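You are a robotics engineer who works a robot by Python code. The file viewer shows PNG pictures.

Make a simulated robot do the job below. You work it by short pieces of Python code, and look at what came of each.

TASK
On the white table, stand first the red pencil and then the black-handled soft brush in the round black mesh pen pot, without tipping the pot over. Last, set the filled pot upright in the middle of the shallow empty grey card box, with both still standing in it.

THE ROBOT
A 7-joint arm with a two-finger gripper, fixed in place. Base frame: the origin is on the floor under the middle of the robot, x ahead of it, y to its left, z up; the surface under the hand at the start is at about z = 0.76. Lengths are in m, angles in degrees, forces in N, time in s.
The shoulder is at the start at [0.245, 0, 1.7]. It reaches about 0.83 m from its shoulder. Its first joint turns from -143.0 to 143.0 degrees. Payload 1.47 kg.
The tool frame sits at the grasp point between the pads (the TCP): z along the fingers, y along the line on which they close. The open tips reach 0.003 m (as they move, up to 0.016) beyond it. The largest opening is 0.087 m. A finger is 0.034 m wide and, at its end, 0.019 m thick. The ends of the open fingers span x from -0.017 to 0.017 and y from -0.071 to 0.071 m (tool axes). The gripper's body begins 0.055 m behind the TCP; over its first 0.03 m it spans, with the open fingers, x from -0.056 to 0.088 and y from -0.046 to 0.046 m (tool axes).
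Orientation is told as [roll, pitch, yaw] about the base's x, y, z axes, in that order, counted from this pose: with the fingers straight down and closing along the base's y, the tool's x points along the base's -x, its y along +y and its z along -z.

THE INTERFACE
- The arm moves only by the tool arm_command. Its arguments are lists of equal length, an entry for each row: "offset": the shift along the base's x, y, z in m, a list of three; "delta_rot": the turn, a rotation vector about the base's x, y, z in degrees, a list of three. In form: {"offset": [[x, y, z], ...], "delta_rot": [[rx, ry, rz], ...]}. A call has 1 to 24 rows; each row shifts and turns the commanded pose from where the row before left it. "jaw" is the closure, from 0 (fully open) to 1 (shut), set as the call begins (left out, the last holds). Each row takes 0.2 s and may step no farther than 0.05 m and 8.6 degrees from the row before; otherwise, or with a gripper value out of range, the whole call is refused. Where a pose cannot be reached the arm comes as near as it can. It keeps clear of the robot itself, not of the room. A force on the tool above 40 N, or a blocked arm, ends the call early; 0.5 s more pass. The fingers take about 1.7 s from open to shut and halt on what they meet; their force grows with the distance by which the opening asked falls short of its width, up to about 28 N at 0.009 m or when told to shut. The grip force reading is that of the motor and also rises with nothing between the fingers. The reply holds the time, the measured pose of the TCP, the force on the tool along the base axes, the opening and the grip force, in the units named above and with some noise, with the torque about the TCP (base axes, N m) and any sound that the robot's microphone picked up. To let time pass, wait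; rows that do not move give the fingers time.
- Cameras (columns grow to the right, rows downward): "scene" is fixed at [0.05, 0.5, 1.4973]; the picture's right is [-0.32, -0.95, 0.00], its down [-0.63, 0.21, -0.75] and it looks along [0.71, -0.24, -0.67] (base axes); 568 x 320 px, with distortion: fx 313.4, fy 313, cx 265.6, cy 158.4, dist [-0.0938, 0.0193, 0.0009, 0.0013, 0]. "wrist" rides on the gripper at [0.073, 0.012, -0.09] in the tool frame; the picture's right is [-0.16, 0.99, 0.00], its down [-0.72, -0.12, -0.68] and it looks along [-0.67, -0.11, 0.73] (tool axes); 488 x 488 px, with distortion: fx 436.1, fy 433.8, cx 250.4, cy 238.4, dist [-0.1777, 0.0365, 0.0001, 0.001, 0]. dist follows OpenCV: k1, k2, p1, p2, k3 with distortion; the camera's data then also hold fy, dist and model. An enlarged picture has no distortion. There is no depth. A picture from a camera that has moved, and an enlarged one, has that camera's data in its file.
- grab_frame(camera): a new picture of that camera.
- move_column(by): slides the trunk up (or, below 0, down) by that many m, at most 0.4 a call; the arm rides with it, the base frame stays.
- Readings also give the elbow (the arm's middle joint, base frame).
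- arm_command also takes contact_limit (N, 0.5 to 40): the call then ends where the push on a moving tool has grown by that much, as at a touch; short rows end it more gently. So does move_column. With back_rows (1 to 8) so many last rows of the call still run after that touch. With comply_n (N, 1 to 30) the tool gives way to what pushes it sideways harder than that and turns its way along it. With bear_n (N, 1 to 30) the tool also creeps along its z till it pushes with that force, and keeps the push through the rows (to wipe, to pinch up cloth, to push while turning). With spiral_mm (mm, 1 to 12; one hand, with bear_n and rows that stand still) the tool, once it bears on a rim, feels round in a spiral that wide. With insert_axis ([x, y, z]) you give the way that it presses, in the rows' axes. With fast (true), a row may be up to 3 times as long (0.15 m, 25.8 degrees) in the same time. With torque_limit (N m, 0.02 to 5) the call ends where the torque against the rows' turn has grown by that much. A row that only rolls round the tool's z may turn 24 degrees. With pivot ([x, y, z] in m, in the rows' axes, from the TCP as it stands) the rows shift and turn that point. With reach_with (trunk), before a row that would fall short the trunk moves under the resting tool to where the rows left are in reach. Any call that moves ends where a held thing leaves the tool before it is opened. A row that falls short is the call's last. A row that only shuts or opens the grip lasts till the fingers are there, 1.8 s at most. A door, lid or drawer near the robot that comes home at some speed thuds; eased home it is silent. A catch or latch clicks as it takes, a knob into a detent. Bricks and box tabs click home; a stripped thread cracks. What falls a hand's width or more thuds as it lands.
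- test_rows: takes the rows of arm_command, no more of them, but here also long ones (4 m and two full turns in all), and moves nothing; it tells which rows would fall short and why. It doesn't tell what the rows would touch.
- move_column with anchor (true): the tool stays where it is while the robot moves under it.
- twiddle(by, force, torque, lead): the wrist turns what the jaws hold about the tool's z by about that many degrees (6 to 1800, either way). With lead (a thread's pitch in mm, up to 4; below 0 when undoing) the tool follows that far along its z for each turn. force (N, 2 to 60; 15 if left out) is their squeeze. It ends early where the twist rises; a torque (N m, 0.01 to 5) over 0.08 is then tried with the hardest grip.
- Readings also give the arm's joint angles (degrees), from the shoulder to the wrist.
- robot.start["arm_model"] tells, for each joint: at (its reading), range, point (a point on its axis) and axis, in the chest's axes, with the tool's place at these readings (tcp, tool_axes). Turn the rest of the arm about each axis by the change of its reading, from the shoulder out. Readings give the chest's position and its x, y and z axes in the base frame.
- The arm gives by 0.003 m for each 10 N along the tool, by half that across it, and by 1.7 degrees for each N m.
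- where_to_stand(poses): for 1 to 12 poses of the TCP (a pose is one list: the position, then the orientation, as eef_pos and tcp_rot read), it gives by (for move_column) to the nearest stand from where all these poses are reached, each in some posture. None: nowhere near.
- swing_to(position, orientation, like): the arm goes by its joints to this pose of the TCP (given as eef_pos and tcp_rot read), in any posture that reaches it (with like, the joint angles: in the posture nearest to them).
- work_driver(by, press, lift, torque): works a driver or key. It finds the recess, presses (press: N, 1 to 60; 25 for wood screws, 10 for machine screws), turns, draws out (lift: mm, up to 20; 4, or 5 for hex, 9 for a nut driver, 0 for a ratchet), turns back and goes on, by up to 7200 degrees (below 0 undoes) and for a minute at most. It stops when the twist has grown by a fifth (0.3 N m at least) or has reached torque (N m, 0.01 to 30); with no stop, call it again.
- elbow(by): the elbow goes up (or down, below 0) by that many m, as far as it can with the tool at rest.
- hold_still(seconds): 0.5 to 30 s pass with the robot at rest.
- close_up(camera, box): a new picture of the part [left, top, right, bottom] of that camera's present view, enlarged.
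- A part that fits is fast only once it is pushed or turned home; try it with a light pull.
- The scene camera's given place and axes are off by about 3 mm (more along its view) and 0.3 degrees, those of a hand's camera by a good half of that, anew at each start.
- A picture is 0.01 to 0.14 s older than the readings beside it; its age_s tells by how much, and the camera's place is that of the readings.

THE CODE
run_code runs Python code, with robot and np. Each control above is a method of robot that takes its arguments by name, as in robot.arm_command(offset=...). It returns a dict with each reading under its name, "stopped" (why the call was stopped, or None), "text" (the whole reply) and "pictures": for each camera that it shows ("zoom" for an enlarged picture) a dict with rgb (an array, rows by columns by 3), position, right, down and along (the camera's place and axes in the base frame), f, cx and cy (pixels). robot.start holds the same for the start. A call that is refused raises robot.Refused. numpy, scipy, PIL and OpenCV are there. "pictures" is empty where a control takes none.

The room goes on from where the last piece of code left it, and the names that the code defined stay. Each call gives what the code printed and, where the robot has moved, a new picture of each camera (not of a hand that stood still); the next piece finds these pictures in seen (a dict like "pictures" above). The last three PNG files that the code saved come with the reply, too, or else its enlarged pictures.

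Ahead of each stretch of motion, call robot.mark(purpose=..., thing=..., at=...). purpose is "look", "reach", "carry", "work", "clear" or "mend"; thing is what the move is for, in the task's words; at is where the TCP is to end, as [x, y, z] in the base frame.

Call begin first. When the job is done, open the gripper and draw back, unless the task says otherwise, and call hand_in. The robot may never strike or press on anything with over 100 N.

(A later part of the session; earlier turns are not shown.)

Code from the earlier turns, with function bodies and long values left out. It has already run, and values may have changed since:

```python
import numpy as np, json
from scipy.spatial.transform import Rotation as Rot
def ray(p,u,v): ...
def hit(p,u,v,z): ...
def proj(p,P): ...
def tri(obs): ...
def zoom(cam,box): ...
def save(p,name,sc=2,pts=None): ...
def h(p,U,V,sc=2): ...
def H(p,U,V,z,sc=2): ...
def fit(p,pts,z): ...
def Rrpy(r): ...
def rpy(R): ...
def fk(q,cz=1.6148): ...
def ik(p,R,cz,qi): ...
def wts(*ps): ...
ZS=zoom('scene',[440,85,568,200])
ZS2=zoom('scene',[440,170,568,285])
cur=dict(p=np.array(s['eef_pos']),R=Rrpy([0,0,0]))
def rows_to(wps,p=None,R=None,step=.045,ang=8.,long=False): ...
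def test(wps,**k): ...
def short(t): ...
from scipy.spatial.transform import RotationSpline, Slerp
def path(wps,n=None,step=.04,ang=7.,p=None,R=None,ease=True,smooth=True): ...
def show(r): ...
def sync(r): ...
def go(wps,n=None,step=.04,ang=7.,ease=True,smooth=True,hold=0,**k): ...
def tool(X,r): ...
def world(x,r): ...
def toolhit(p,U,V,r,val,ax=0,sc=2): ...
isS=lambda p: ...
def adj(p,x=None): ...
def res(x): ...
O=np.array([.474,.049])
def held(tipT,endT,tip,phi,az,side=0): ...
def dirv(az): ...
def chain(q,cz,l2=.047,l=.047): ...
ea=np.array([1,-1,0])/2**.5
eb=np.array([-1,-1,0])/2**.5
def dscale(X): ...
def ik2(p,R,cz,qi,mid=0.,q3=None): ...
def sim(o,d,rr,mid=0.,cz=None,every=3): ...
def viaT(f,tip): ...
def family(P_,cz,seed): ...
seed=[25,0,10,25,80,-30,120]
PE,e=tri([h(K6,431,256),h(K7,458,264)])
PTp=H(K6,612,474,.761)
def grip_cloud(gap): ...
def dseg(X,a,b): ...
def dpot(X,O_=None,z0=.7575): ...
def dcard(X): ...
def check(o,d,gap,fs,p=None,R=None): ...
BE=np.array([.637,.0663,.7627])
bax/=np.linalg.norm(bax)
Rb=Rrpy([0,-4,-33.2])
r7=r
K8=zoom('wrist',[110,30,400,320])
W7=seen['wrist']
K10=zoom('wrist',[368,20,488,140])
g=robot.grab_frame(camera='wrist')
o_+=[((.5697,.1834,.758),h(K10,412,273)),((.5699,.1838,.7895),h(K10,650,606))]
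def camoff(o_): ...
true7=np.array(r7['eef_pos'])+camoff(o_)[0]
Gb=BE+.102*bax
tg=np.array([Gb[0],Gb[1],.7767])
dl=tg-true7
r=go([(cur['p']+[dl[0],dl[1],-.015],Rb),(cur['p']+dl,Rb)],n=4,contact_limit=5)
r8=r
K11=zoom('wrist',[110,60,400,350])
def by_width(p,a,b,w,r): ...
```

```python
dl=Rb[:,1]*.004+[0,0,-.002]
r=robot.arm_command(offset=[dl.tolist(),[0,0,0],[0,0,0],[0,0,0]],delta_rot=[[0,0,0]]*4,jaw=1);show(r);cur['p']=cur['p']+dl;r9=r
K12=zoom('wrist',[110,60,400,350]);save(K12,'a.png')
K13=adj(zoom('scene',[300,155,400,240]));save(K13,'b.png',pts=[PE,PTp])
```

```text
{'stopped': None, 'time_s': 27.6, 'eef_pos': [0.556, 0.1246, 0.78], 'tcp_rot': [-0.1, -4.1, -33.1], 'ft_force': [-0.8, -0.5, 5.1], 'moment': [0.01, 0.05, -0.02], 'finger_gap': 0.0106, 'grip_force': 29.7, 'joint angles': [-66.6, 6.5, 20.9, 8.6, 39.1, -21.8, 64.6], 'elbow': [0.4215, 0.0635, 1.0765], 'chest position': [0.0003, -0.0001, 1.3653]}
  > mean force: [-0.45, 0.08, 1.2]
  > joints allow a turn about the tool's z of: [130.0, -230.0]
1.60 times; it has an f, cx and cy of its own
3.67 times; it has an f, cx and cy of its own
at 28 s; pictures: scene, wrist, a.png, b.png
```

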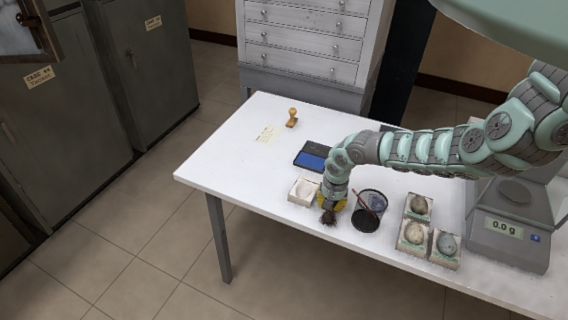

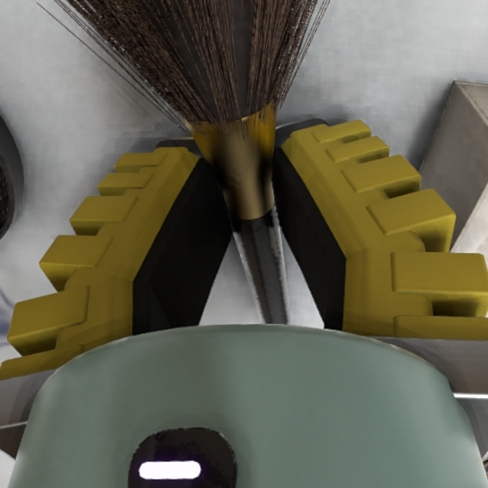

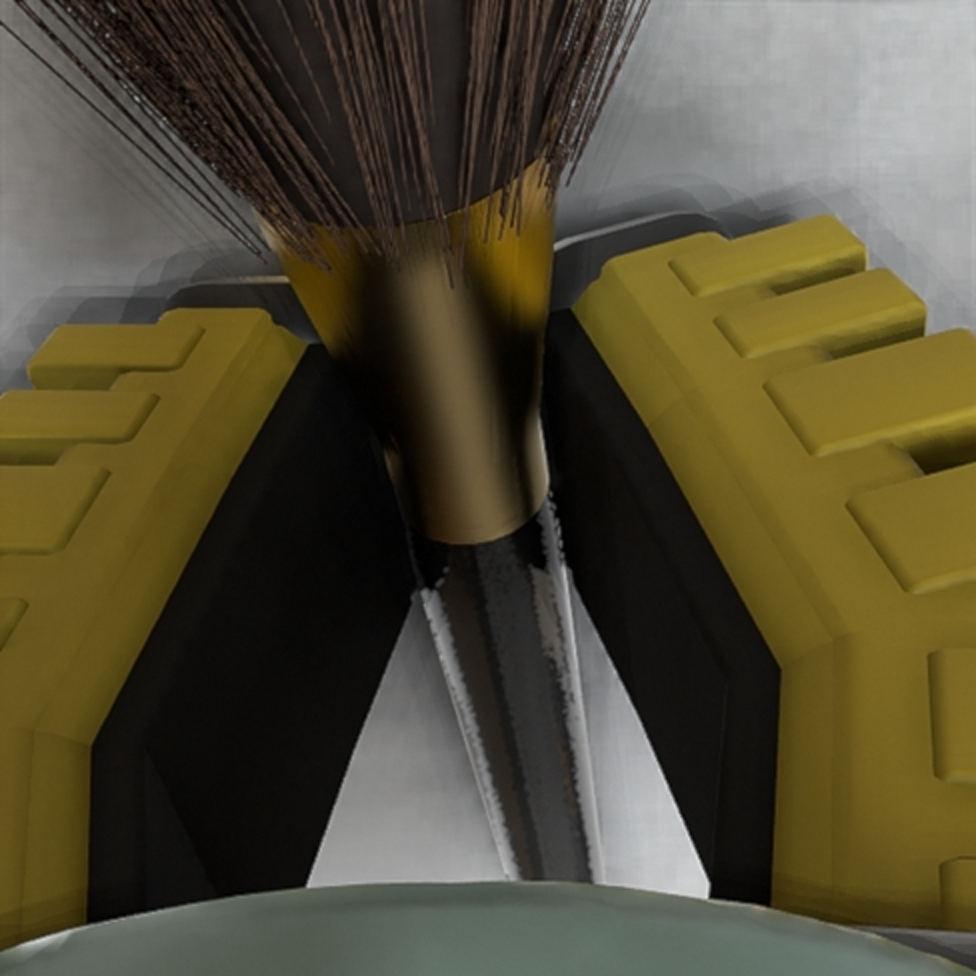

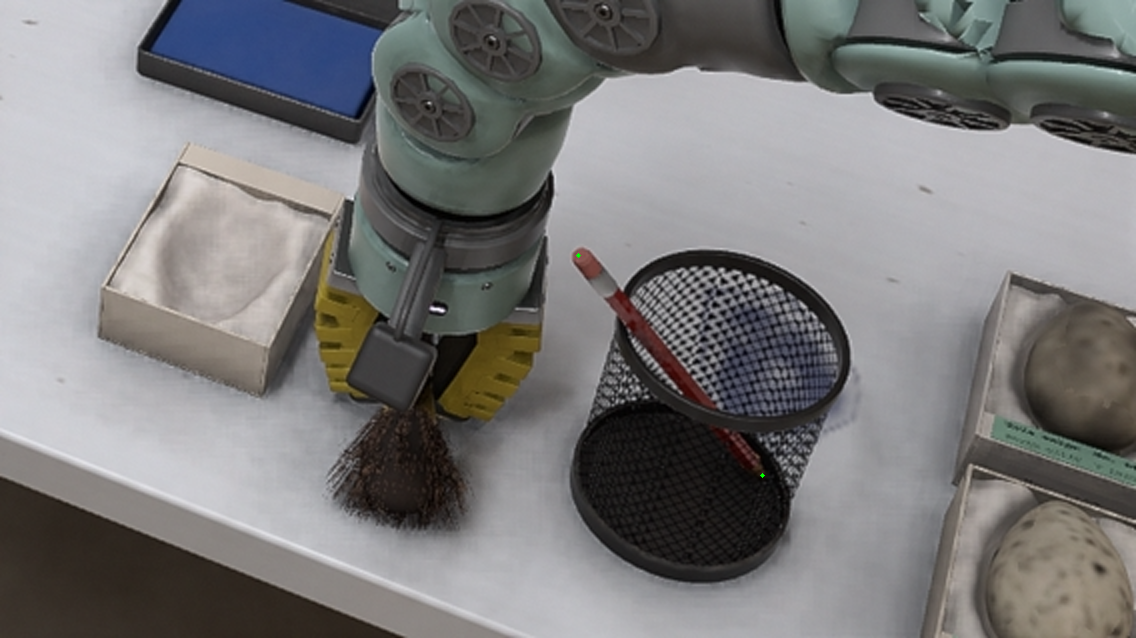

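```python
j=by_width(K12,(408,528),(552,494),.013,r9);w=by_width(K12,(258,212),(558,148),.022,r9);m=by_width(K12,(505,882),(603,882),.0125,r9);print(j,w,m)
u=np.array([.986,-.01,-.167]);bT=j-.098*u;bH=j+.08*u;print(bT,bH)
def rod(p,R,a,b,n=25): return p+np.linspace(a,b,n)@R.T
def rep(P_,gap=.011):
    p,R=P_;X=p+grip_cloud(gap)@R.T;Hd=rod(p,R,bT,j)
    return dict(tcp=p.round(4),rpy=rpy(R).round(1),g_pen=round(dseg(X,PTp,PE).min()-.004,4),g_pot=round(dpot(X).min(),4),h_pen=round(dseg(Hd,PTp,PE).min()-.0105,4),h_pot=round(dpot(Hd).min()-.0065,4))
for az,ph,lo in((100,20,(-.015,-.019,.022)),(100,16,(-.016,-.017,.02)),(95,16,(-.018,-.017,.02)),(105,16,(-.015,-.017,.02)),(100,14,(-.016,-.017,.018)),(100,14,(-.016,-.017,.022))):
    Bb=held(bT,bH,[O[0]+lo[0],O[1]+lo[1],.760+lo[2]],ph,az)
    Ab=held(bT,bH,[O[0]-.017,O[1]-.003,.872],ph+4,az)
    print(az,ph,lo,rep(Bb),rep(Bb,.028)['g_pot'],rep(Bb,.028)['g_pen'],short(test([(cur['p']+[0,0,.08],cur['R']),Ab,Bb,(Bb[0]-.04*Bb[1][:,2],Bb[1])])['text']),family(Bb,1.365,seed))
```

```text
[-0.0022  0.0004  0.0058] [0.0297 0.0001 0.0047] [-0.0725 -0.0011  0.0169]
[-0.0988  0.0014  0.0221] [ 0.0767 -0.0004 -0.0076]
100 20 (-0.015, -0.019, 0.022) {'tcp': array([0.4535, 0.0591, 0.8789]), 'rpy': array([ -1.1,  60.4, -81.1]), 'g_pen': np.float64(0.0099), 'g_pot': np.float64(0.0043), 'h_pen': np.float64(0.0026), 'h_pot': np.float64(0.0073)} 0.0043 0.0062 ok [(6, 18, -38, 0.085), (14, 16, -35, 0.077), (24, 12, -31, 0.068)]
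100 16 (-0.016, -0.017, 0.02) {'tcp': array([0.4537, 0.0543, 0.8787]), 'rpy': array([ -1.3,  64.4, -81.3]), 'g_pen': np.float64(0.0123), 'g_pot': np.float64(0.0046), 'h_pen': np.float64(0.0039), 'h_pot': np.float64(0.0082)} 0.0046 0.009 ok [(14, 13, -36, 0.072), (24, 9, -33, 0.068)]
95 16 (-0.018, -0.017, 0.02) {'tcp': array([0.4537, 0.0546, 0.8787]), 'rpy': array([ -1.3,  64.4, -86.3]), 'g_pen': np.float64(0.013), 'g_pot': np.float64(0.0046), 'h_pen': np.float64(0.0058), 'h_pot': np.float64(0.0067)} 0.0046 0.0108 ok [(5, 17, -38, 0.069), (14, 15, -35, 0.065), (24, 11, -31, 0.059)]
105 16 (-0.015, -0.017, 0.02) {'tcp': array([0.4528, 0.0539, 0.8787]), 'rpy': array([ -1.3,  64.4, -76.3]), 'g_pen': np.float64(0.0119), 'g_pot': np.float64(0.0046), 'h_pen': np.float64(0.0029), 'h_pot': np.float64(0.0088)} 0.0046 0.0076 ok [(14, 12, -37, 0.08), (24, 7, -35, 0.083)]
100 14 (-0.016, -0.017, 0.018) {'tcp': array([0.4543, 0.0509, 0.8774]), 'rpy': array([ -1.4,  66.4, -81.4]), 'g_pen': np.float64(0.0134), 'g_pot': np.float64(0.0036), 'h_pen': np.float64(0.004), 'h_pot': np.float64(0.0082)} 0.0036 0.0105 ok [(14, 12, -37, 0.07), (24, 7, -34, 0.071)]
100 14 (-0.016, -0.017, 0.022) {'tcp': array([0.4543, 0.0509, 0.8814]), 'rpy': array([ -1.4,  66.4, -81.4]), 'g_pen': np.float64(0.0157), 'g_pot': np.float64(0.0076), 'h_pen': np.float64(0.0039), 'h_pot': np.float64(0.0082)} 0.0076 0.0128 ok [(14, 12, -37, 0.069), (24, 7, -34, 0.068)]
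at 28 s; pictures: scene, wrist
```

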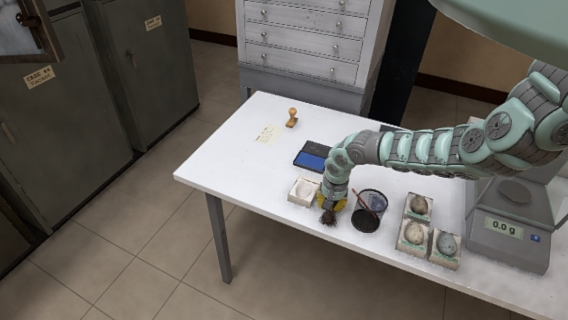

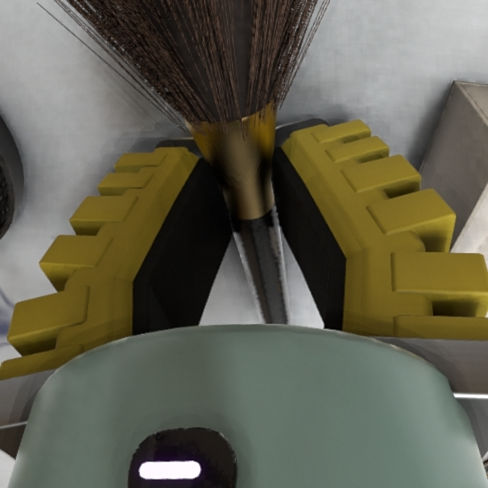

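```python
Za,Zb=adj(ZS),adj(ZS2)
print('base NL',H(Zb,492,420,.762),'base FL',H(Za,476,482,.762),'NR',H(Zb,948,577,.762))
for z in(.82,.83,.84,.85): print(z,H(Zb,540,190,z),H(Za,528,403,z))
for z in(1.06,1.07,1.08,1.09): print(z,H(Za,780,312,z),H(Za,725,82,z))
for up in(0,.03):
 for az,ph,side in((100,20,0),(105,22,0),(100,22,10),(100,22,15),(105,22,10),(100,24,20)):
    Bb=held(bT,bH,[O[0]-.017,O[1]-.020,.782],ph,az,side)
    Ab=held(bT,bH,[O[0]-.017,O[1]-.003,.872],ph+3,az,side)
    rp=rep(Bb,.028)
    print(up,az,ph,side,{k:(v.tolist() if k in('tcp','rpy') else float(v)) for k,v in rp.items()},short(test([(cur['p']+[0,0,.08-up],cur['R']),(Ab[0]-[0,0,up],Ab[1]),(Bb[0]-[0,0,up],Bb[1]),(Bb[0]+[0,-.03,.03-up],Bb[1])])['text']),'\n    ',family(Ab,1.365+up,seed),family(Bb,1.365+up,seed))
```

```text
base NL [ 0.2937 -0.1634  0.762 ] base FL [ 0.534  -0.3963  0.762 ] NR [ 0.1572 -0.3045  0.762 ]
0.82 [ 0.3765 -0.2467  0.82  ] [ 0.5417 -0.4133  0.82  ]
0.83 [ 0.3717 -0.2357  0.83  ] [ 0.5344 -0.3998  0.83  ]
0.84 [ 0.3668 -0.2246  0.84  ] [ 0.5271 -0.3863  0.84  ]
0.85 [ 0.362  -0.2136  0.85  ] [ 0.5198 -0.3728  0.85  ]
1.06 [ 0.3784 -0.2429  1.06  ] [ 0.5336 -0.3957  1.06  ]
1.07 [ 0.3708 -0.2259  1.07  ] [ 0.5225 -0.3752  1.07  ]
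1.08 [ 0.3633 -0.2088  1.08  ] [ 0.5114 -0.3546  1.08  ]
1.09 [ 0.3557 -0.1918  1.09  ] [ 0.5003 -0.3341  1.09  ]
0 100 20 0 {'tcp': [0.4515, 0.0581, 0.8789], 'rpy': [-1.1, 60.4, -81.1], 'g_pen': 0.0072, 'g_pot': 0.0043, 'h_pen': 0.0046, 'h_pot': 0.0053} ok 
     [(14, 26, -38, 0.083), (24, 24, -33, 0.068), (34, 22, -28, 0.064)] [(6, 18, -38, 0.083), (14, 16, -35, 0.076), (24, 12, -31, 0.067)]
0 105 22 0 {'tcp': [0.4481, 0.0607, 0.8778], 'rpy': [-1.0, 58.4, -76.1], 'g_pen': 0.0046, 'g_pot': 0.0048, 'h_pen': 0.0046, 'h_pot': 0.0053} ok 
     [(15, 26, -38, 0.086), (24, 24, -34, 0.074), (34, 22, -29, 0.07)] [(14, 16, -36, 0.084), (24, 13, -32, 0.076)]
0 100 22 10 {'tcp': [0.4518, 0.0616, 0.8778], 'rpy': [-8.2, 58.4, -77.9], 'g_pen': 0.0009, 'g_pot': 0.0044, 'h_pen': 0.0046, 'h_pot': 0.0053} ok 
     [(24, 22, -36, 0.076), (34, 19, -31, 0.074)] [(14, 14, -37, 0.098), (24, 10, -34, 0.091)]
0 100 22 15 {'tcp': [0.4523, 0.0617, 0.8777], 'rpy': [-11.7, 58.5, -76.3], 'g_pen': -0.0013, 'g_pot': 0.0049, 'h_pen': 0.0046, 'h_pot': 0.0053} ok 
     [(24, 21, -37, 0.082), (34, 17, -33, 0.084)] [(14, 13, -38, 0.108), (24, 8, -36, 0.109)]
0 105 22 10 {'tcp': [0.449, 0.061, 0.8778], 'rpy': [-8.2, 58.4, -72.9], 'g_pen': 0.0002, 'g_pot': 0.0053, 'h_pen': 0.0046, 'h_pot': 0.0053} ok 
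     [(24, 21, -37, 0.079), (34, 18, -33, 0.08)] [(14, 13, -38, 0.105), (24, 9, -36, 0.102)]
0 100 24 20 {'tcp': [0.4521, 0.0651, 0.8765], 'rpy': [-15.6, 56.7, -75.0], 'g_pen': -0.0028, 'g_pot': 0.0032, 'h_pen': 0.0046, 'h_pot': 0.0053} ok 
     [(25, 20, -38, 0.096), (34, 16, -35, 0.101)] [(15, 12, -38, 0.122), (24, 7, -37, 0.13)]
0.03 100 20 0 {'tcp': [0.4515, 0.0581, 0.8789], 'rpy': [-1.1, 60.4, -81.1], 'g_pen': 0.0072, 'g_pot': 0.0043, 'h_pen': 0.0046, 'h_pot': 0.0053} ok 
     [(14, 24, -37, 0.087), (24, 22, -31, 0.073), (34, 19, -26, 0.075)] [(-24, 11, -38, 0.117), (5, 14, -37, 0.089), (14, 12, -34, 0.082), (24, 7, -31, 0.081)]
0.03 105 22 0 {'tcp': [0.4481, 0.0607, 0.8778], 'rpy': [-1.0, 58.4, -76.1], 'g_pen': 0.0046, 'g_pot': 0.0048, 'h_pen': 0.0046, 'h_pot': 0.0053} ok 
     [(14, 24, -37, 0.091), (24, 22, -32, 0.081), (34, 19, -28, 0.085)] [(-24, 11, -38, 0.13), (5, 15, -37, 0.101), (14, 12, -34, 0.091), (24, 7, -31, 0.091)]
0.03 100 22 10 {'tcp': [0.4518, 0.0616, 0.8778], 'rpy': [-8.2, 58.4, -77.9], 'g_pen': 0.0009, 'g_pot': 0.0044, 'h_pen': 0.0046, 'h_pot': 0.0053} ok 
     [(15, 22, -38, 0.099), (24, 20, -34, 0.086), (34, 16, -30, 0.092)] [(-24, 4, -35, 0.128), (5, 12, -38, 0.114), (14, 10, -35, 0.109), (24, 3, -34, 0.124)]
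0.03 100 22 15 {'tcp': [0.4523, 0.0617, 0.8777], 'rpy': [-11.7, 58.5, -76.3], 'g_pen': -0.0013, 'g_pot': 0.0049, 'h_pen': 0.0046, 'h_pot': 0.0053} ok 
     [(24, 18, -36, 0.094), (34, 14, -32, 0.104)] [(-14, 8, -38, 0.14), (5, 10, -38, 0.126), (14, 7, -36, 0.125)]
0.03 105 22 10 {'tcp': [0.449, 0.061, 0.8778], 'rpy': [-8.2, 58.4, -72.9], 'g_pen': 0.0002, 'g_pot': 0.0053, 'h_pen': 0.0046, 'h_pot': 0.0053} ok 
     [(24, 19, -36, 0.09), (34, 15, -32, 0.099)] [(-15, 10, -38, 0.14), (5, 11, -38, 0.123), (14, 9, -36, 0.119), (24, 0, -35, 0.149)]
0.03 100 24 20 {'tcp': [0.4521, 0.0651, 0.8765], 'rpy': [-15.6, 56.7, -75.0], 'g_pen': -0.0028, 'g_pot': 0.0032, 'h_pen': 0.0046, 'h_pot': 0.0053} ok 
     [(24, 17, -37, 0.108), (34, 12, -34, 0.121)] [(-14, 6, -36, 0.145), (-4, 9, -38, 0.146), (5, 9, -38, 0.14), (14, 6, -36, 0.145)]
at 28 s; pictures: scene, wrist
```

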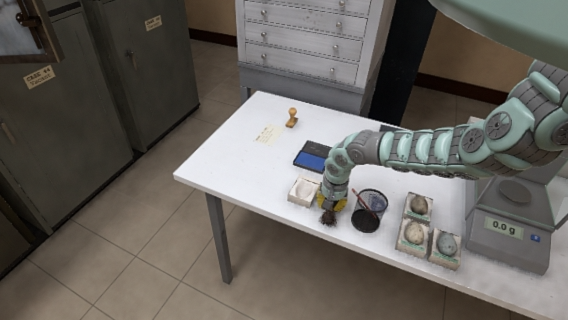

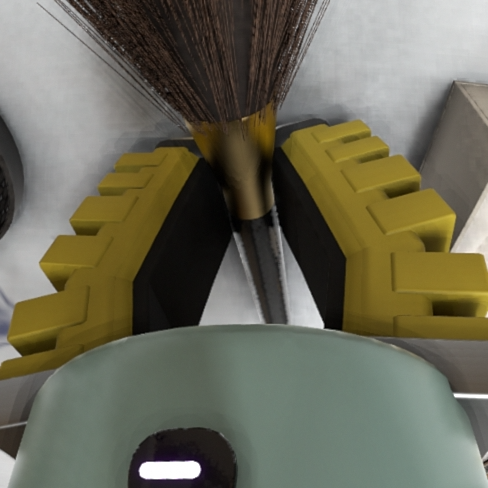

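```python
def dscale(X):
    d=np.atleast_2d(X)-[.368,-.222,0];a=d@ea;b=d@eb;z=d[:,2]
    return np.sqrt(np.maximum(0,np.maximum(-a-.006,a-.24))**2+np.maximum(0,np.maximum(-b-.006,b-.2))**2+np.maximum(0,z-1.078)**2)
Bb=held(bT,bH,[O[0]-.0165,O[1]-.018,.7815],18,102,5)
Ab=held(bT,bH,[O[0]-.017,O[1]-.003,.872],22,102,5)
print(rep(Bb),rep(Bb,.026))
p0=cur['p']+[0,0,.03]
R1=Slerp([0,1],Rot.from_matrix([cur['R'],Ab[1]]))
def viaB(f,tip): R=R1(f).as_matrix();return (np.array(tip)-R@bT,R)
wpb=[(p0+[.006,.004,.06],cur['R']),viaB(.3,[.60,.05,.885]),viaB(.75,[.505,.04,.888]),Ab]
o,d=path(wpb,p=p0)
print(len(o),robot.test_rows(offset=[[0,0,.0]]+o,delta_rot=[[0,0,0]]+d)['text'])
p=p0.copy();R=cur['R'];Cc=grip_cloud(.011)
for a,b in zip(o,d):
    p=p+a;R=Rot.from_rotvec(b,degrees=True).as_matrix()@R;X=p+Cc@R.T;Hd=rod(p,R,bT,j);Br=rod(p,R,j+.03*u,bH)
    print(p.round(3),(p+R@bT).round(3),'g_pen %.3f g_pot %.3f h_pen %.3f h_pot %.3f br_pen %.3f'%(dseg(X,PTp,PE).min()-.004,dpot(X).min(),dseg(Hd,PTp,PE).min()-.0105,dpot(Hd).min()-.0065,(dseg(Br,PTp,PE)-np.linspace(.012,.03,25)).min()-.004))
rr=dict(r9);rr['eef_pos']=p0;q=sim(o,d,rr,cz=1.395)
```

```text
{'tcp': array([0.4522, 0.0566, 0.8793]), 'rpy': array([ -4.5,  62.4, -77.4]), 'g_pen': np.float64(0.0102), 'g_pot': np.float64(0.0054), 'h_pen': np.float64(0.0042), 'h_pot': np.float64(0.0071)} {'tcp': array([0.4522, 0.0566, 0.8793]), 'rpy': array([ -4.5,  62.4, -77.4]), 'g_pen': np.float64(0.0063), 'g_pot': np.float64(0.0055), 'h_pen': np.float64(0.0042), 'h_pot': np.float64(0.0071)}
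15 every row is in reach
[0.556 0.125 0.822] [0.641 0.071 0.807] g_pen 0.020 g_pot 0.024 h_pen 0.084 h_pot 0.065 br_pen 0.053
[0.559 0.127 0.851] [0.644 0.073 0.836] g_pen 0.027 g_pot 0.035 h_pen 0.077 h_pot 0.068 br_pen 0.039
[0.559 0.127 0.879] [0.642 0.072 0.859] g_pen 0.030 g_pot 0.042 h_pen 0.067 h_pot 0.071 br_pen 0.024
[0.553 0.123 0.9  ] [0.631 0.065 0.872] g_pen 0.026 g_pot 0.051 h_pen 0.056 h_pot 0.073 br_pen 0.019
[0.543 0.116 0.918] [0.616 0.057 0.88 ] g_pen 0.019 g_pot 0.059 h_pen 0.045 h_pot 0.074 br_pen 0.021
[0.533 0.111 0.931] [0.6   0.05  0.885] g_pen 0.018 g_pot 0.063 h_pen 0.040 h_pot 0.071 br_pen 0.028
[0.524 0.106 0.942] [0.584 0.046 0.888] g_pen 0.026 g_pot 0.069 h_pen 0.038 h_pot 0.066 br_pen 0.036
[0.512 0.102 0.953] [0.566 0.043 0.891] g_pen 0.035 g_pot 0.078 h_pen 0.041 h_pot 0.056 br_pen 0.046
[0.5   0.098 0.962] [0.547 0.041 0.892] g_pen 0.042 g_pot 0.086 h_pen 0.043 h_pot 0.045 br_pen 0.057
[0.489 0.094 0.969] [0.527 0.04  0.892] g_pen 0.045 g_pot 0.093 h_pen 0.044 h_pot 0.035 br_pen 0.067
[0.478 0.09  0.972] [0.509 0.04  0.889] g_pen 0.046 g_pot 0.096 h_pen 0.044 h_pot 0.031 br_pen 0.074
[0.468 0.086 0.972] [0.491 0.041 0.884] g_pen 0.046 g_pot 0.096 h_pen 0.040 h_pot 0.031 br_pen 0.078
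[0.459 0.082 0.971] [0.475 0.043 0.879] g_pen 0.048 g_pot 0.095 h_pen 0.035 h_pot 0.035 br_pen 0.082
[0.453 0.079 0.969] [0.463 0.045 0.874] g_pen 0.049 g_pot 0.093 h_pen 0.035 h_pot 0.028 br_pen 0.084
[0.45  0.078 0.968] [0.457 0.046 0.872] g_pen 0.049 g_pot 0.092 h_pen 0.036 h_pot 0.022 br_pen 0.084
0 [-68.   5.  23.  10.  42. -23.  68.] 0.0 elbow [0.424 0.056 1.109] scale 0.254 minz 1.047
3 [-59.   3.  31.  17.  65. -29.  78.] 0.0 elbow [0.441 0.005 1.15 ] scale 0.215 minz 1.123
6 [-41.   2.  34.  20.  87. -30.  81.] 0.0 elbow [ 0.433 -0.055  1.167] scale 0.175 minz 1.151
9 [-25.   1.  34.  22. 104. -31.  82.] 0.0 elbow [ 0.405 -0.101  1.164] scale 0.144 minz 1.147
12 [-16.  -0.  30.  20. 113. -32.  78.] 0.0 elbow [ 0.369 -0.126  1.139] scale 0.107 minz 1.11
14 [-14.  -1.  29.  19. 115. -33.  76.] 0.0 elbow [ 0.356 -0.13   1.127] scale 0.098 minz 1.09
at 28 s; pictures: scene, wrist
```

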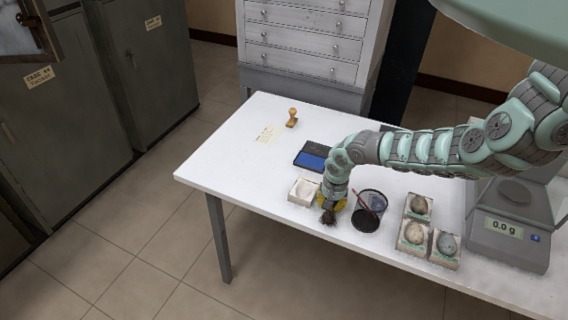

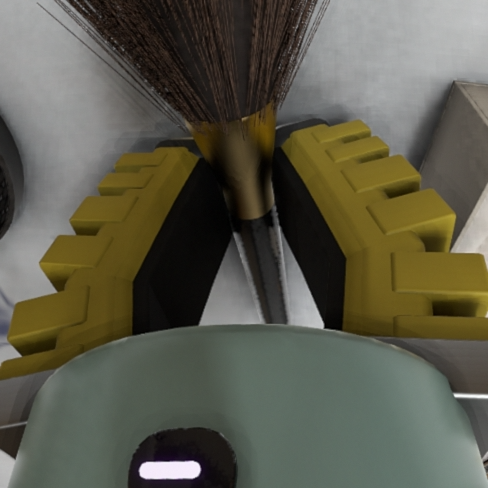

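```python
robot.mark(purpose='carry',thing='black-handled soft brush',at=Bb[0].round(3).tolist())
r=robot.move_column(by=.03);show(r);sync(r)
if r['finger_gap']>.007:
    r=go(wpb);r10=r
    K14=adj(zoom('scene',[310,125,420,240]));save(K14,'a.png',pts=[world(bT,r),world(j,r),world(bH,r),PE,PTp])
    K15=zoom('wrist',[110,60,400,350]);save(K15,'b.png')
```

```text
{'stopped': None, 'time_s': 28.6, 'eef_pos': [0.5555, 0.1242, 0.8079], 'tcp_rot': [-0.1, -3.9, -33.1], 'ft_force': [-0.4, 0.0, -0.7], 'moment': [0.0, 0.02, 0.01], 'finger_gap': 0.0052, 'grip_force': 29.6, 'joint angles': [-66.8, 6.8, 20.6, 8.0, 38.8, -21.3, 63.7], 'elbow': [0.4265, 0.0675, 1.1078], 'chest position': [-0.0, 0.0001, 1.397]}
at 29 s; pictures: scene, wrist
```

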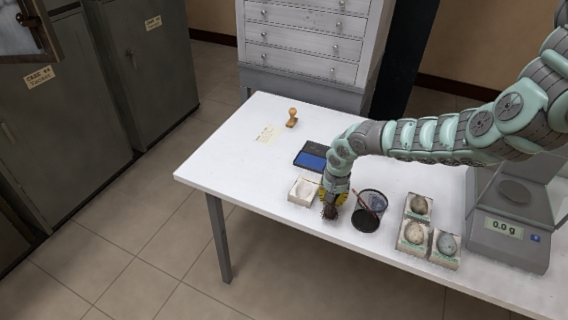

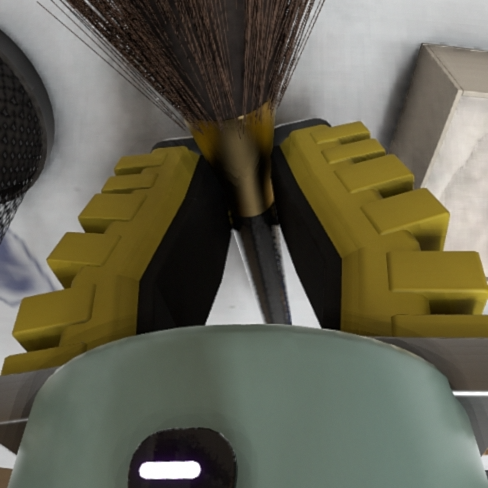

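```python
r9b=r
K15=zoom('wrist',[110,60,400,350]);save(K15,'a.png',pts=world([j,w,m],r))
K14=adj(zoom('scene',[300,155,400,240]));save(K14,'b.png',pts=[world(bT,r),world(j,r),world(bH,r),PE,PTp])
```

```text
1.60 times; it has an f, cx and cy of its own
3.67 times; it has an f, cx and cy of its own
at 29 s; pictures: a.png, b.png
```

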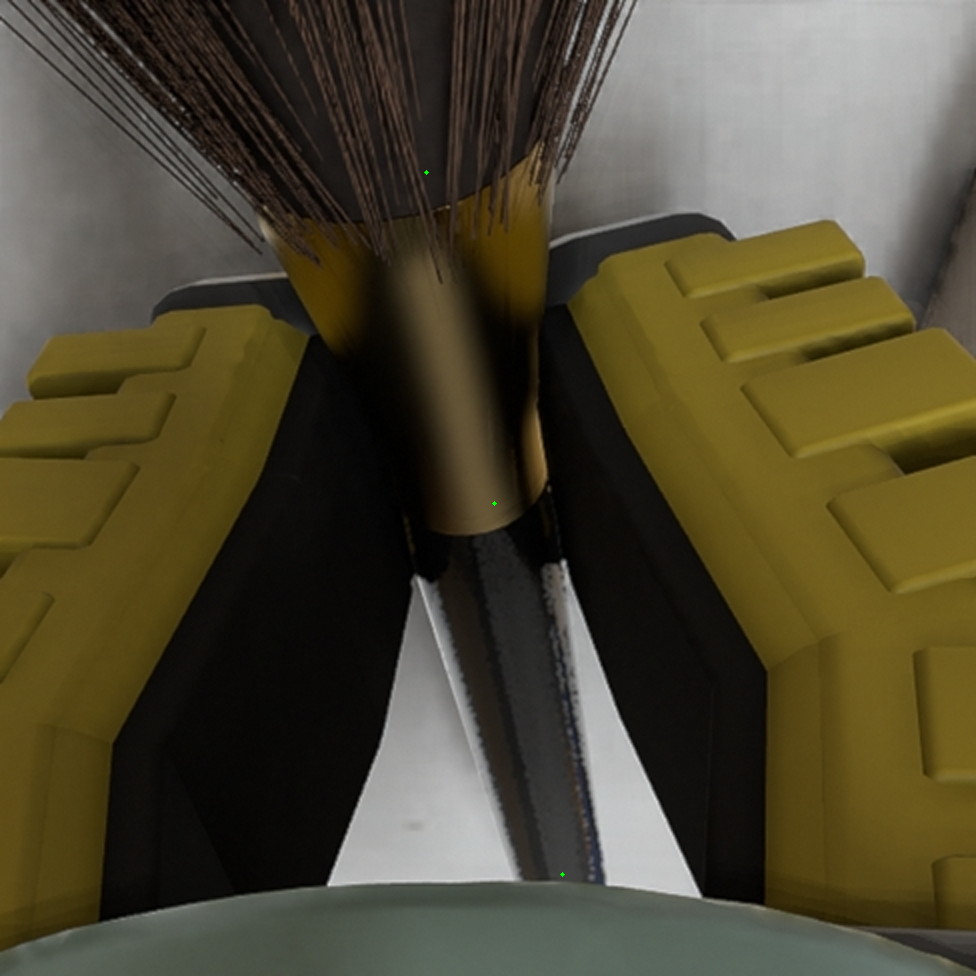

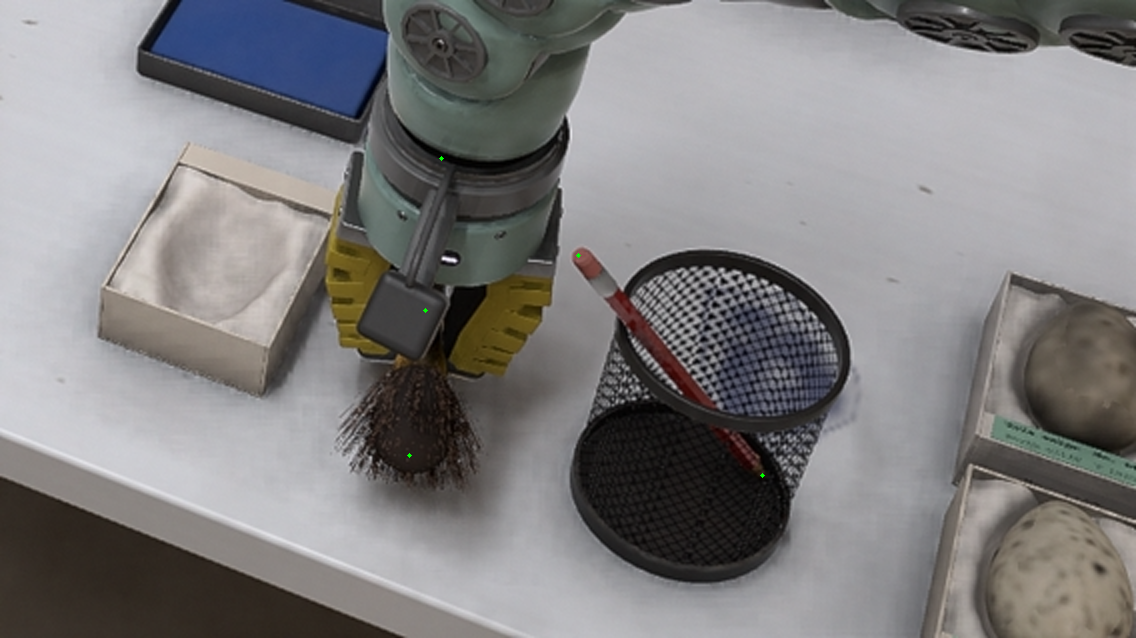

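```python
r=go(wpb);r10=r
K14=adj(zoom('scene',[310,125,420,240]));save(K14,'a.png',pts=[world(bT,r),world(j,r),world(bH,r),PE,PTp])
K15=zoom('wrist',[110,60,400,350]);save(K15,'b.png',pts=world([j,w,m],r))
```

```text
{'stopped': None, 'time_s': 32.1, 'eef_pos': [0.4488, 0.0795, 0.9684], 'tcp_rot': [-4.6, 58.1, -77.8], 'ft_force': [-0.2, -0.1, 0.4], 'moment': [-0.02, 0.01, 0.0], 'finger_gap': 0.0052, 'grip_force': 30.4, 'joint angles': [-2.3, 0.7, 23.0, 20.8, 101.9, -35.2, 79.4], 'elbow': [0.3461, -0.1182, 1.1129], 'chest position': [0.0001, -0.0004, 1.3956]}
  > joints allow a turn about the tool's z of: [100.0, -250.0]
2.70 times; it has an f, cx and cy of its own
1.60 times; it has an f, cx and cy of its own
at 32 s; pictures: scene, wrist, a.png, b.png
```

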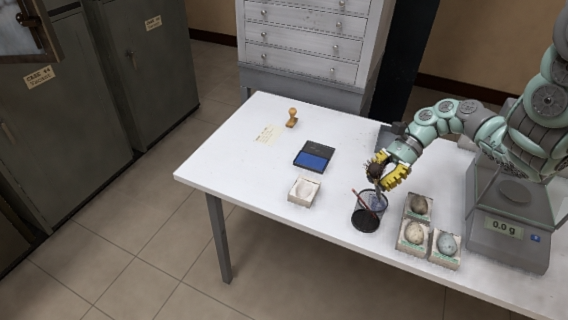

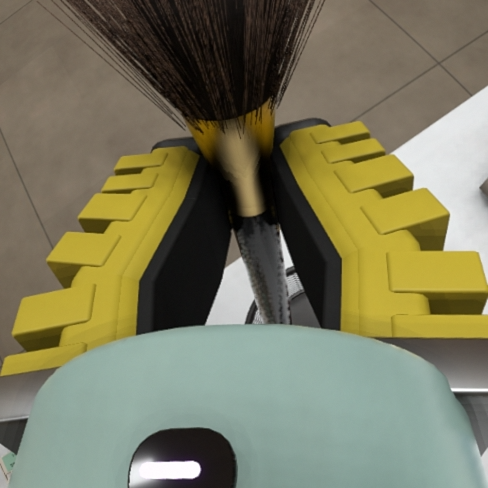

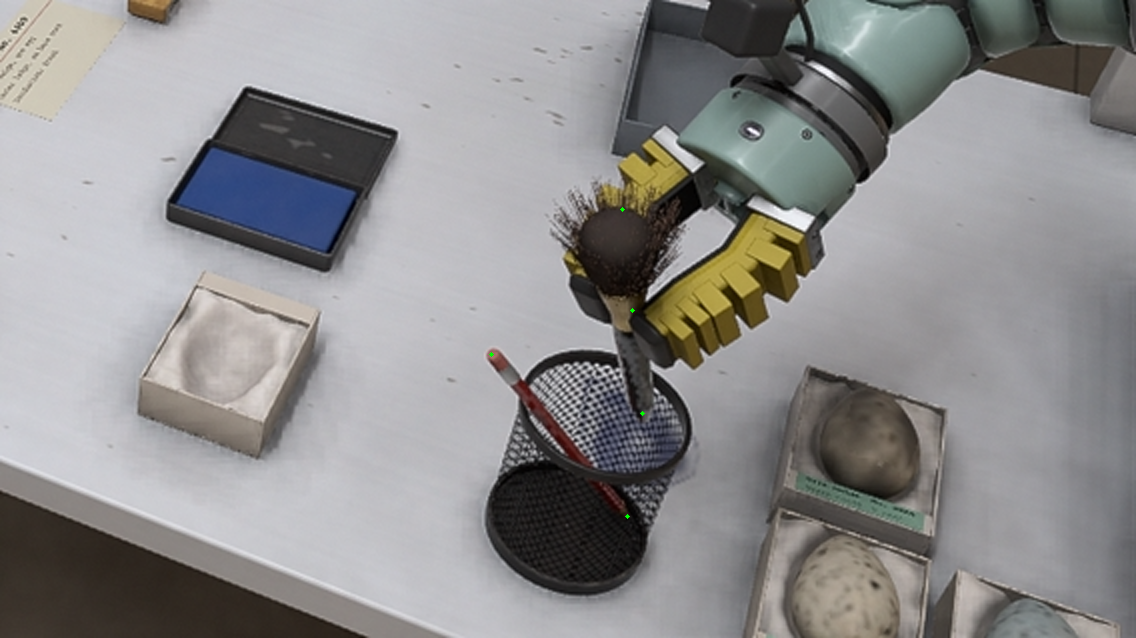

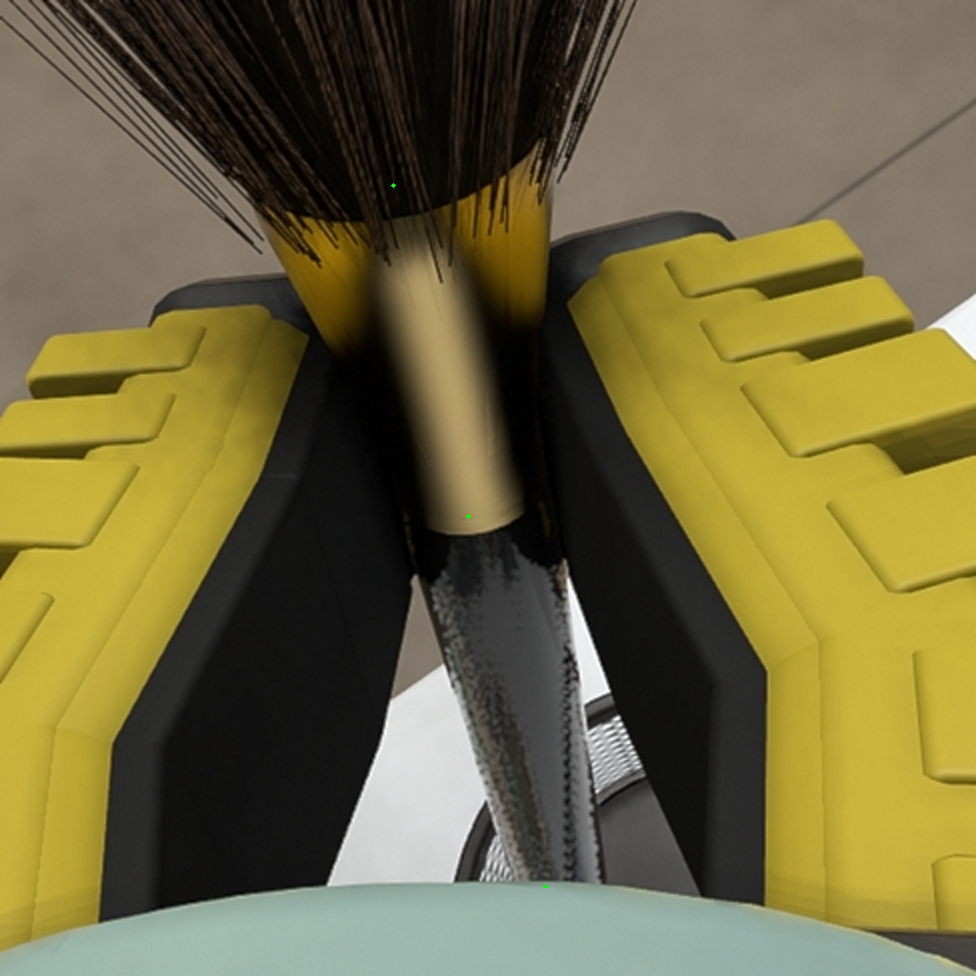

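```python
Mb=held(bT,bH,[O[0]-.0165,O[1]-.012,.825],19.5,102,5)
Bb=held(bT,bH,[O[0]-.016,O[1]-.019,.7805],18,102,5)
o,d=path([Mb,Bb],step=.02);q=sim(o,d,r10)
r=go([Mb,Bb],step=.02);r11=r
K16=adj(zoom('scene',[330,160,410,240]));save(K16,'a.png',pts=[world(bT,r),world(j,r),world(bH,r),PE,PTp])
K17=zoom('wrist',[110,60,400,350]);save(K17,'b.png',pts=world([j,w,m],r))
```

```text
0 [ -3.   1.  23.  20. 101. -35.  77.] 0.0 elbow [ 0.348 -0.12   1.109] scale 0.098 minz 1.084
3 [ -6.   3.  19.  14.  91. -36.  60.] 0.0 elbow [ 0.361 -0.109  1.091] scale 0.1 minz 1.035
6 [ -5.   6.  16.   8.  78. -36.  44.] 0.0 elbow [ 0.387 -0.097  1.083] scale 0.114 minz 1.0
{'stopped': None, 'time_s': 33.9, 'eef_pos': [0.4531, 0.0548, 0.8771], 'tcp_rot': [-4.1, 62.0, -77.3], 'ft_force': [0.3, 0.3, -0.2], 'moment': [0.0, 0.01, 0.01], 'finger_gap': 0.0052, 'grip_force': 29.6, 'joint angles': [-11.9, 6.7, 18.3, 6.3, 82.1, -35.4, 40.3], 'elbow': [0.3953, -0.0957, 1.0893], 'chest position': [0.0002, -0.0004, 1.3956]}
  > joints allow a turn about the tool's z of: [160.0, -210.0]
3.89 times; it has an f, cx and cy of its own
1.60 times; it has an f, cx and cy of its own
at 34 s; pictures: scene, wrist, a.png, b.png
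```

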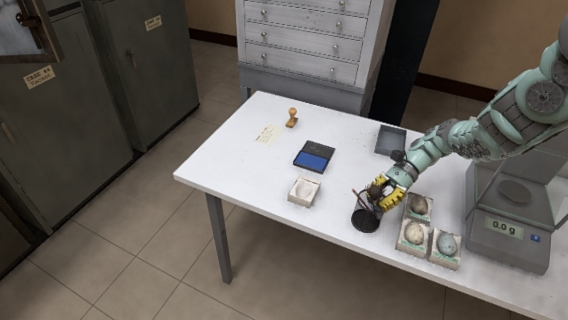

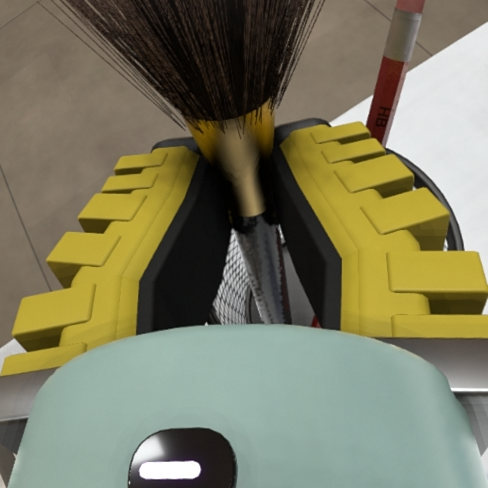

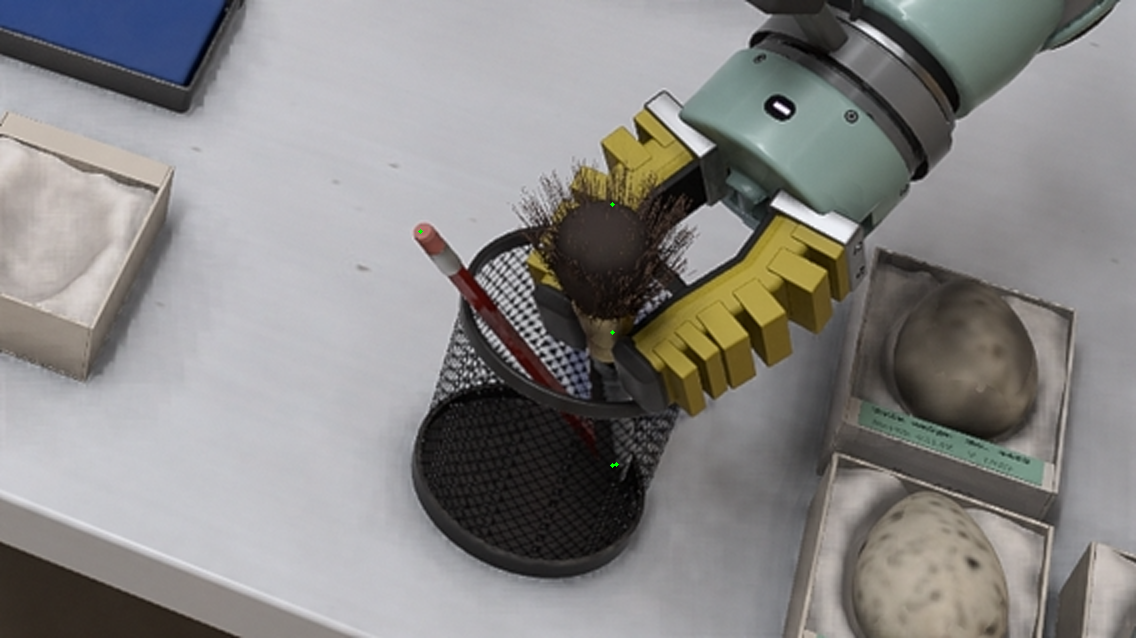

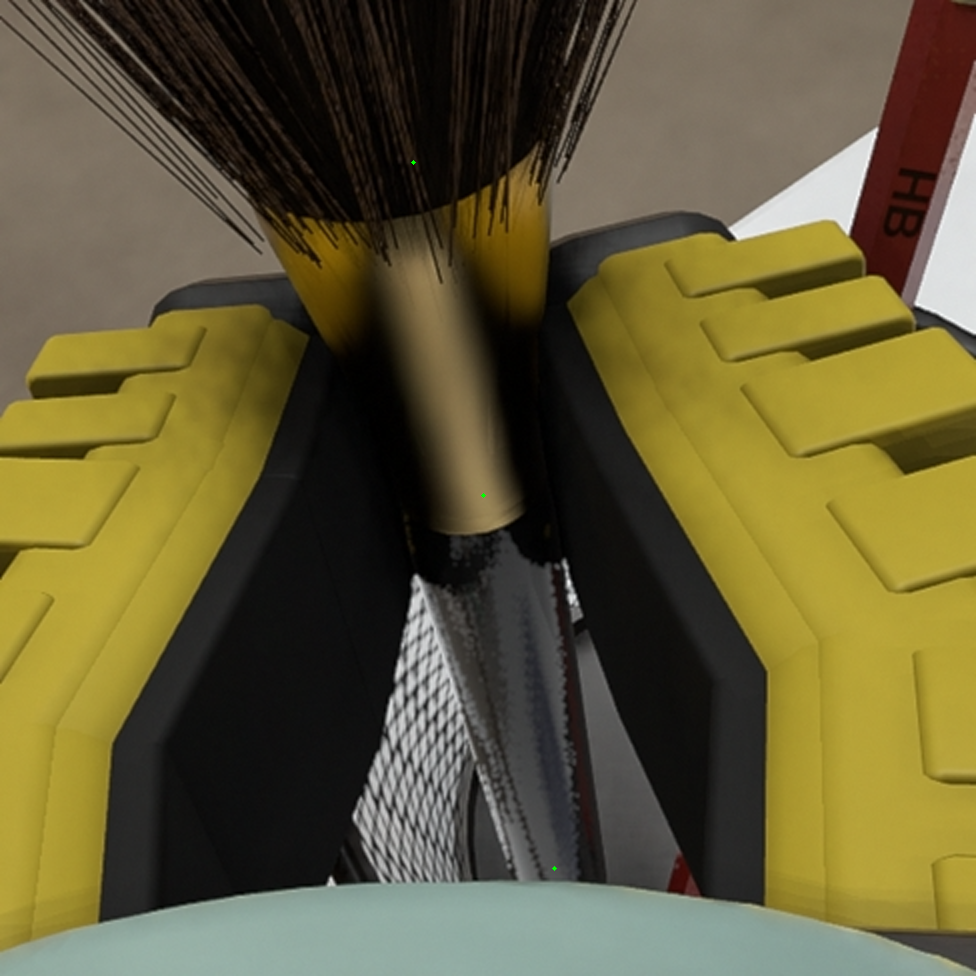

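```python
robot.mark(purpose='clear',thing='black-handled soft brush',at=[.462,.015,.90])
r=robot.arm_command(offset=[[0,0,0]]*4,delta_rot=[[0,0,0]]*4,jaw=.68);show(r);r12=r
K16=adj(zoom('scene',[330,160,410,240]));save(K16,'a.png',pts=[PE,PTp])
K17=zoom('wrist',[60,0,440,380]);save(K17,'b.png')
```

```text
{'stopped': None, 'time_s': 35.2, 'eef_pos': [0.4527, 0.0546, 0.8769], 'tcp_rot': [-5.0, 62.3, -78.2], 'ft_force': [0.5, 0.4, 0.1], 'moment': [0.02, 0.0, 0.02], 'finger_gap': 0.0297, 'grip_force': 4.5, 'joint angles': [-12.1, 7.0, 18.3, 5.8, 81.4, -35.5, 39.7], 'elbow': [0.3954, -0.0953, 1.091], 'chest position': [0.0001, -0.0004, 1.3956]}
  > mean force: [0.13, 0.14, -0.19]
  > joints allow a turn about the tool's z of: [160.0, -210.0]
3.89 times; it has an f, cx and cy of its own
1.16 times; it has an f, cx and cy of its own
at 35 s; pictures: scene, wrist, a.png, b.png
```

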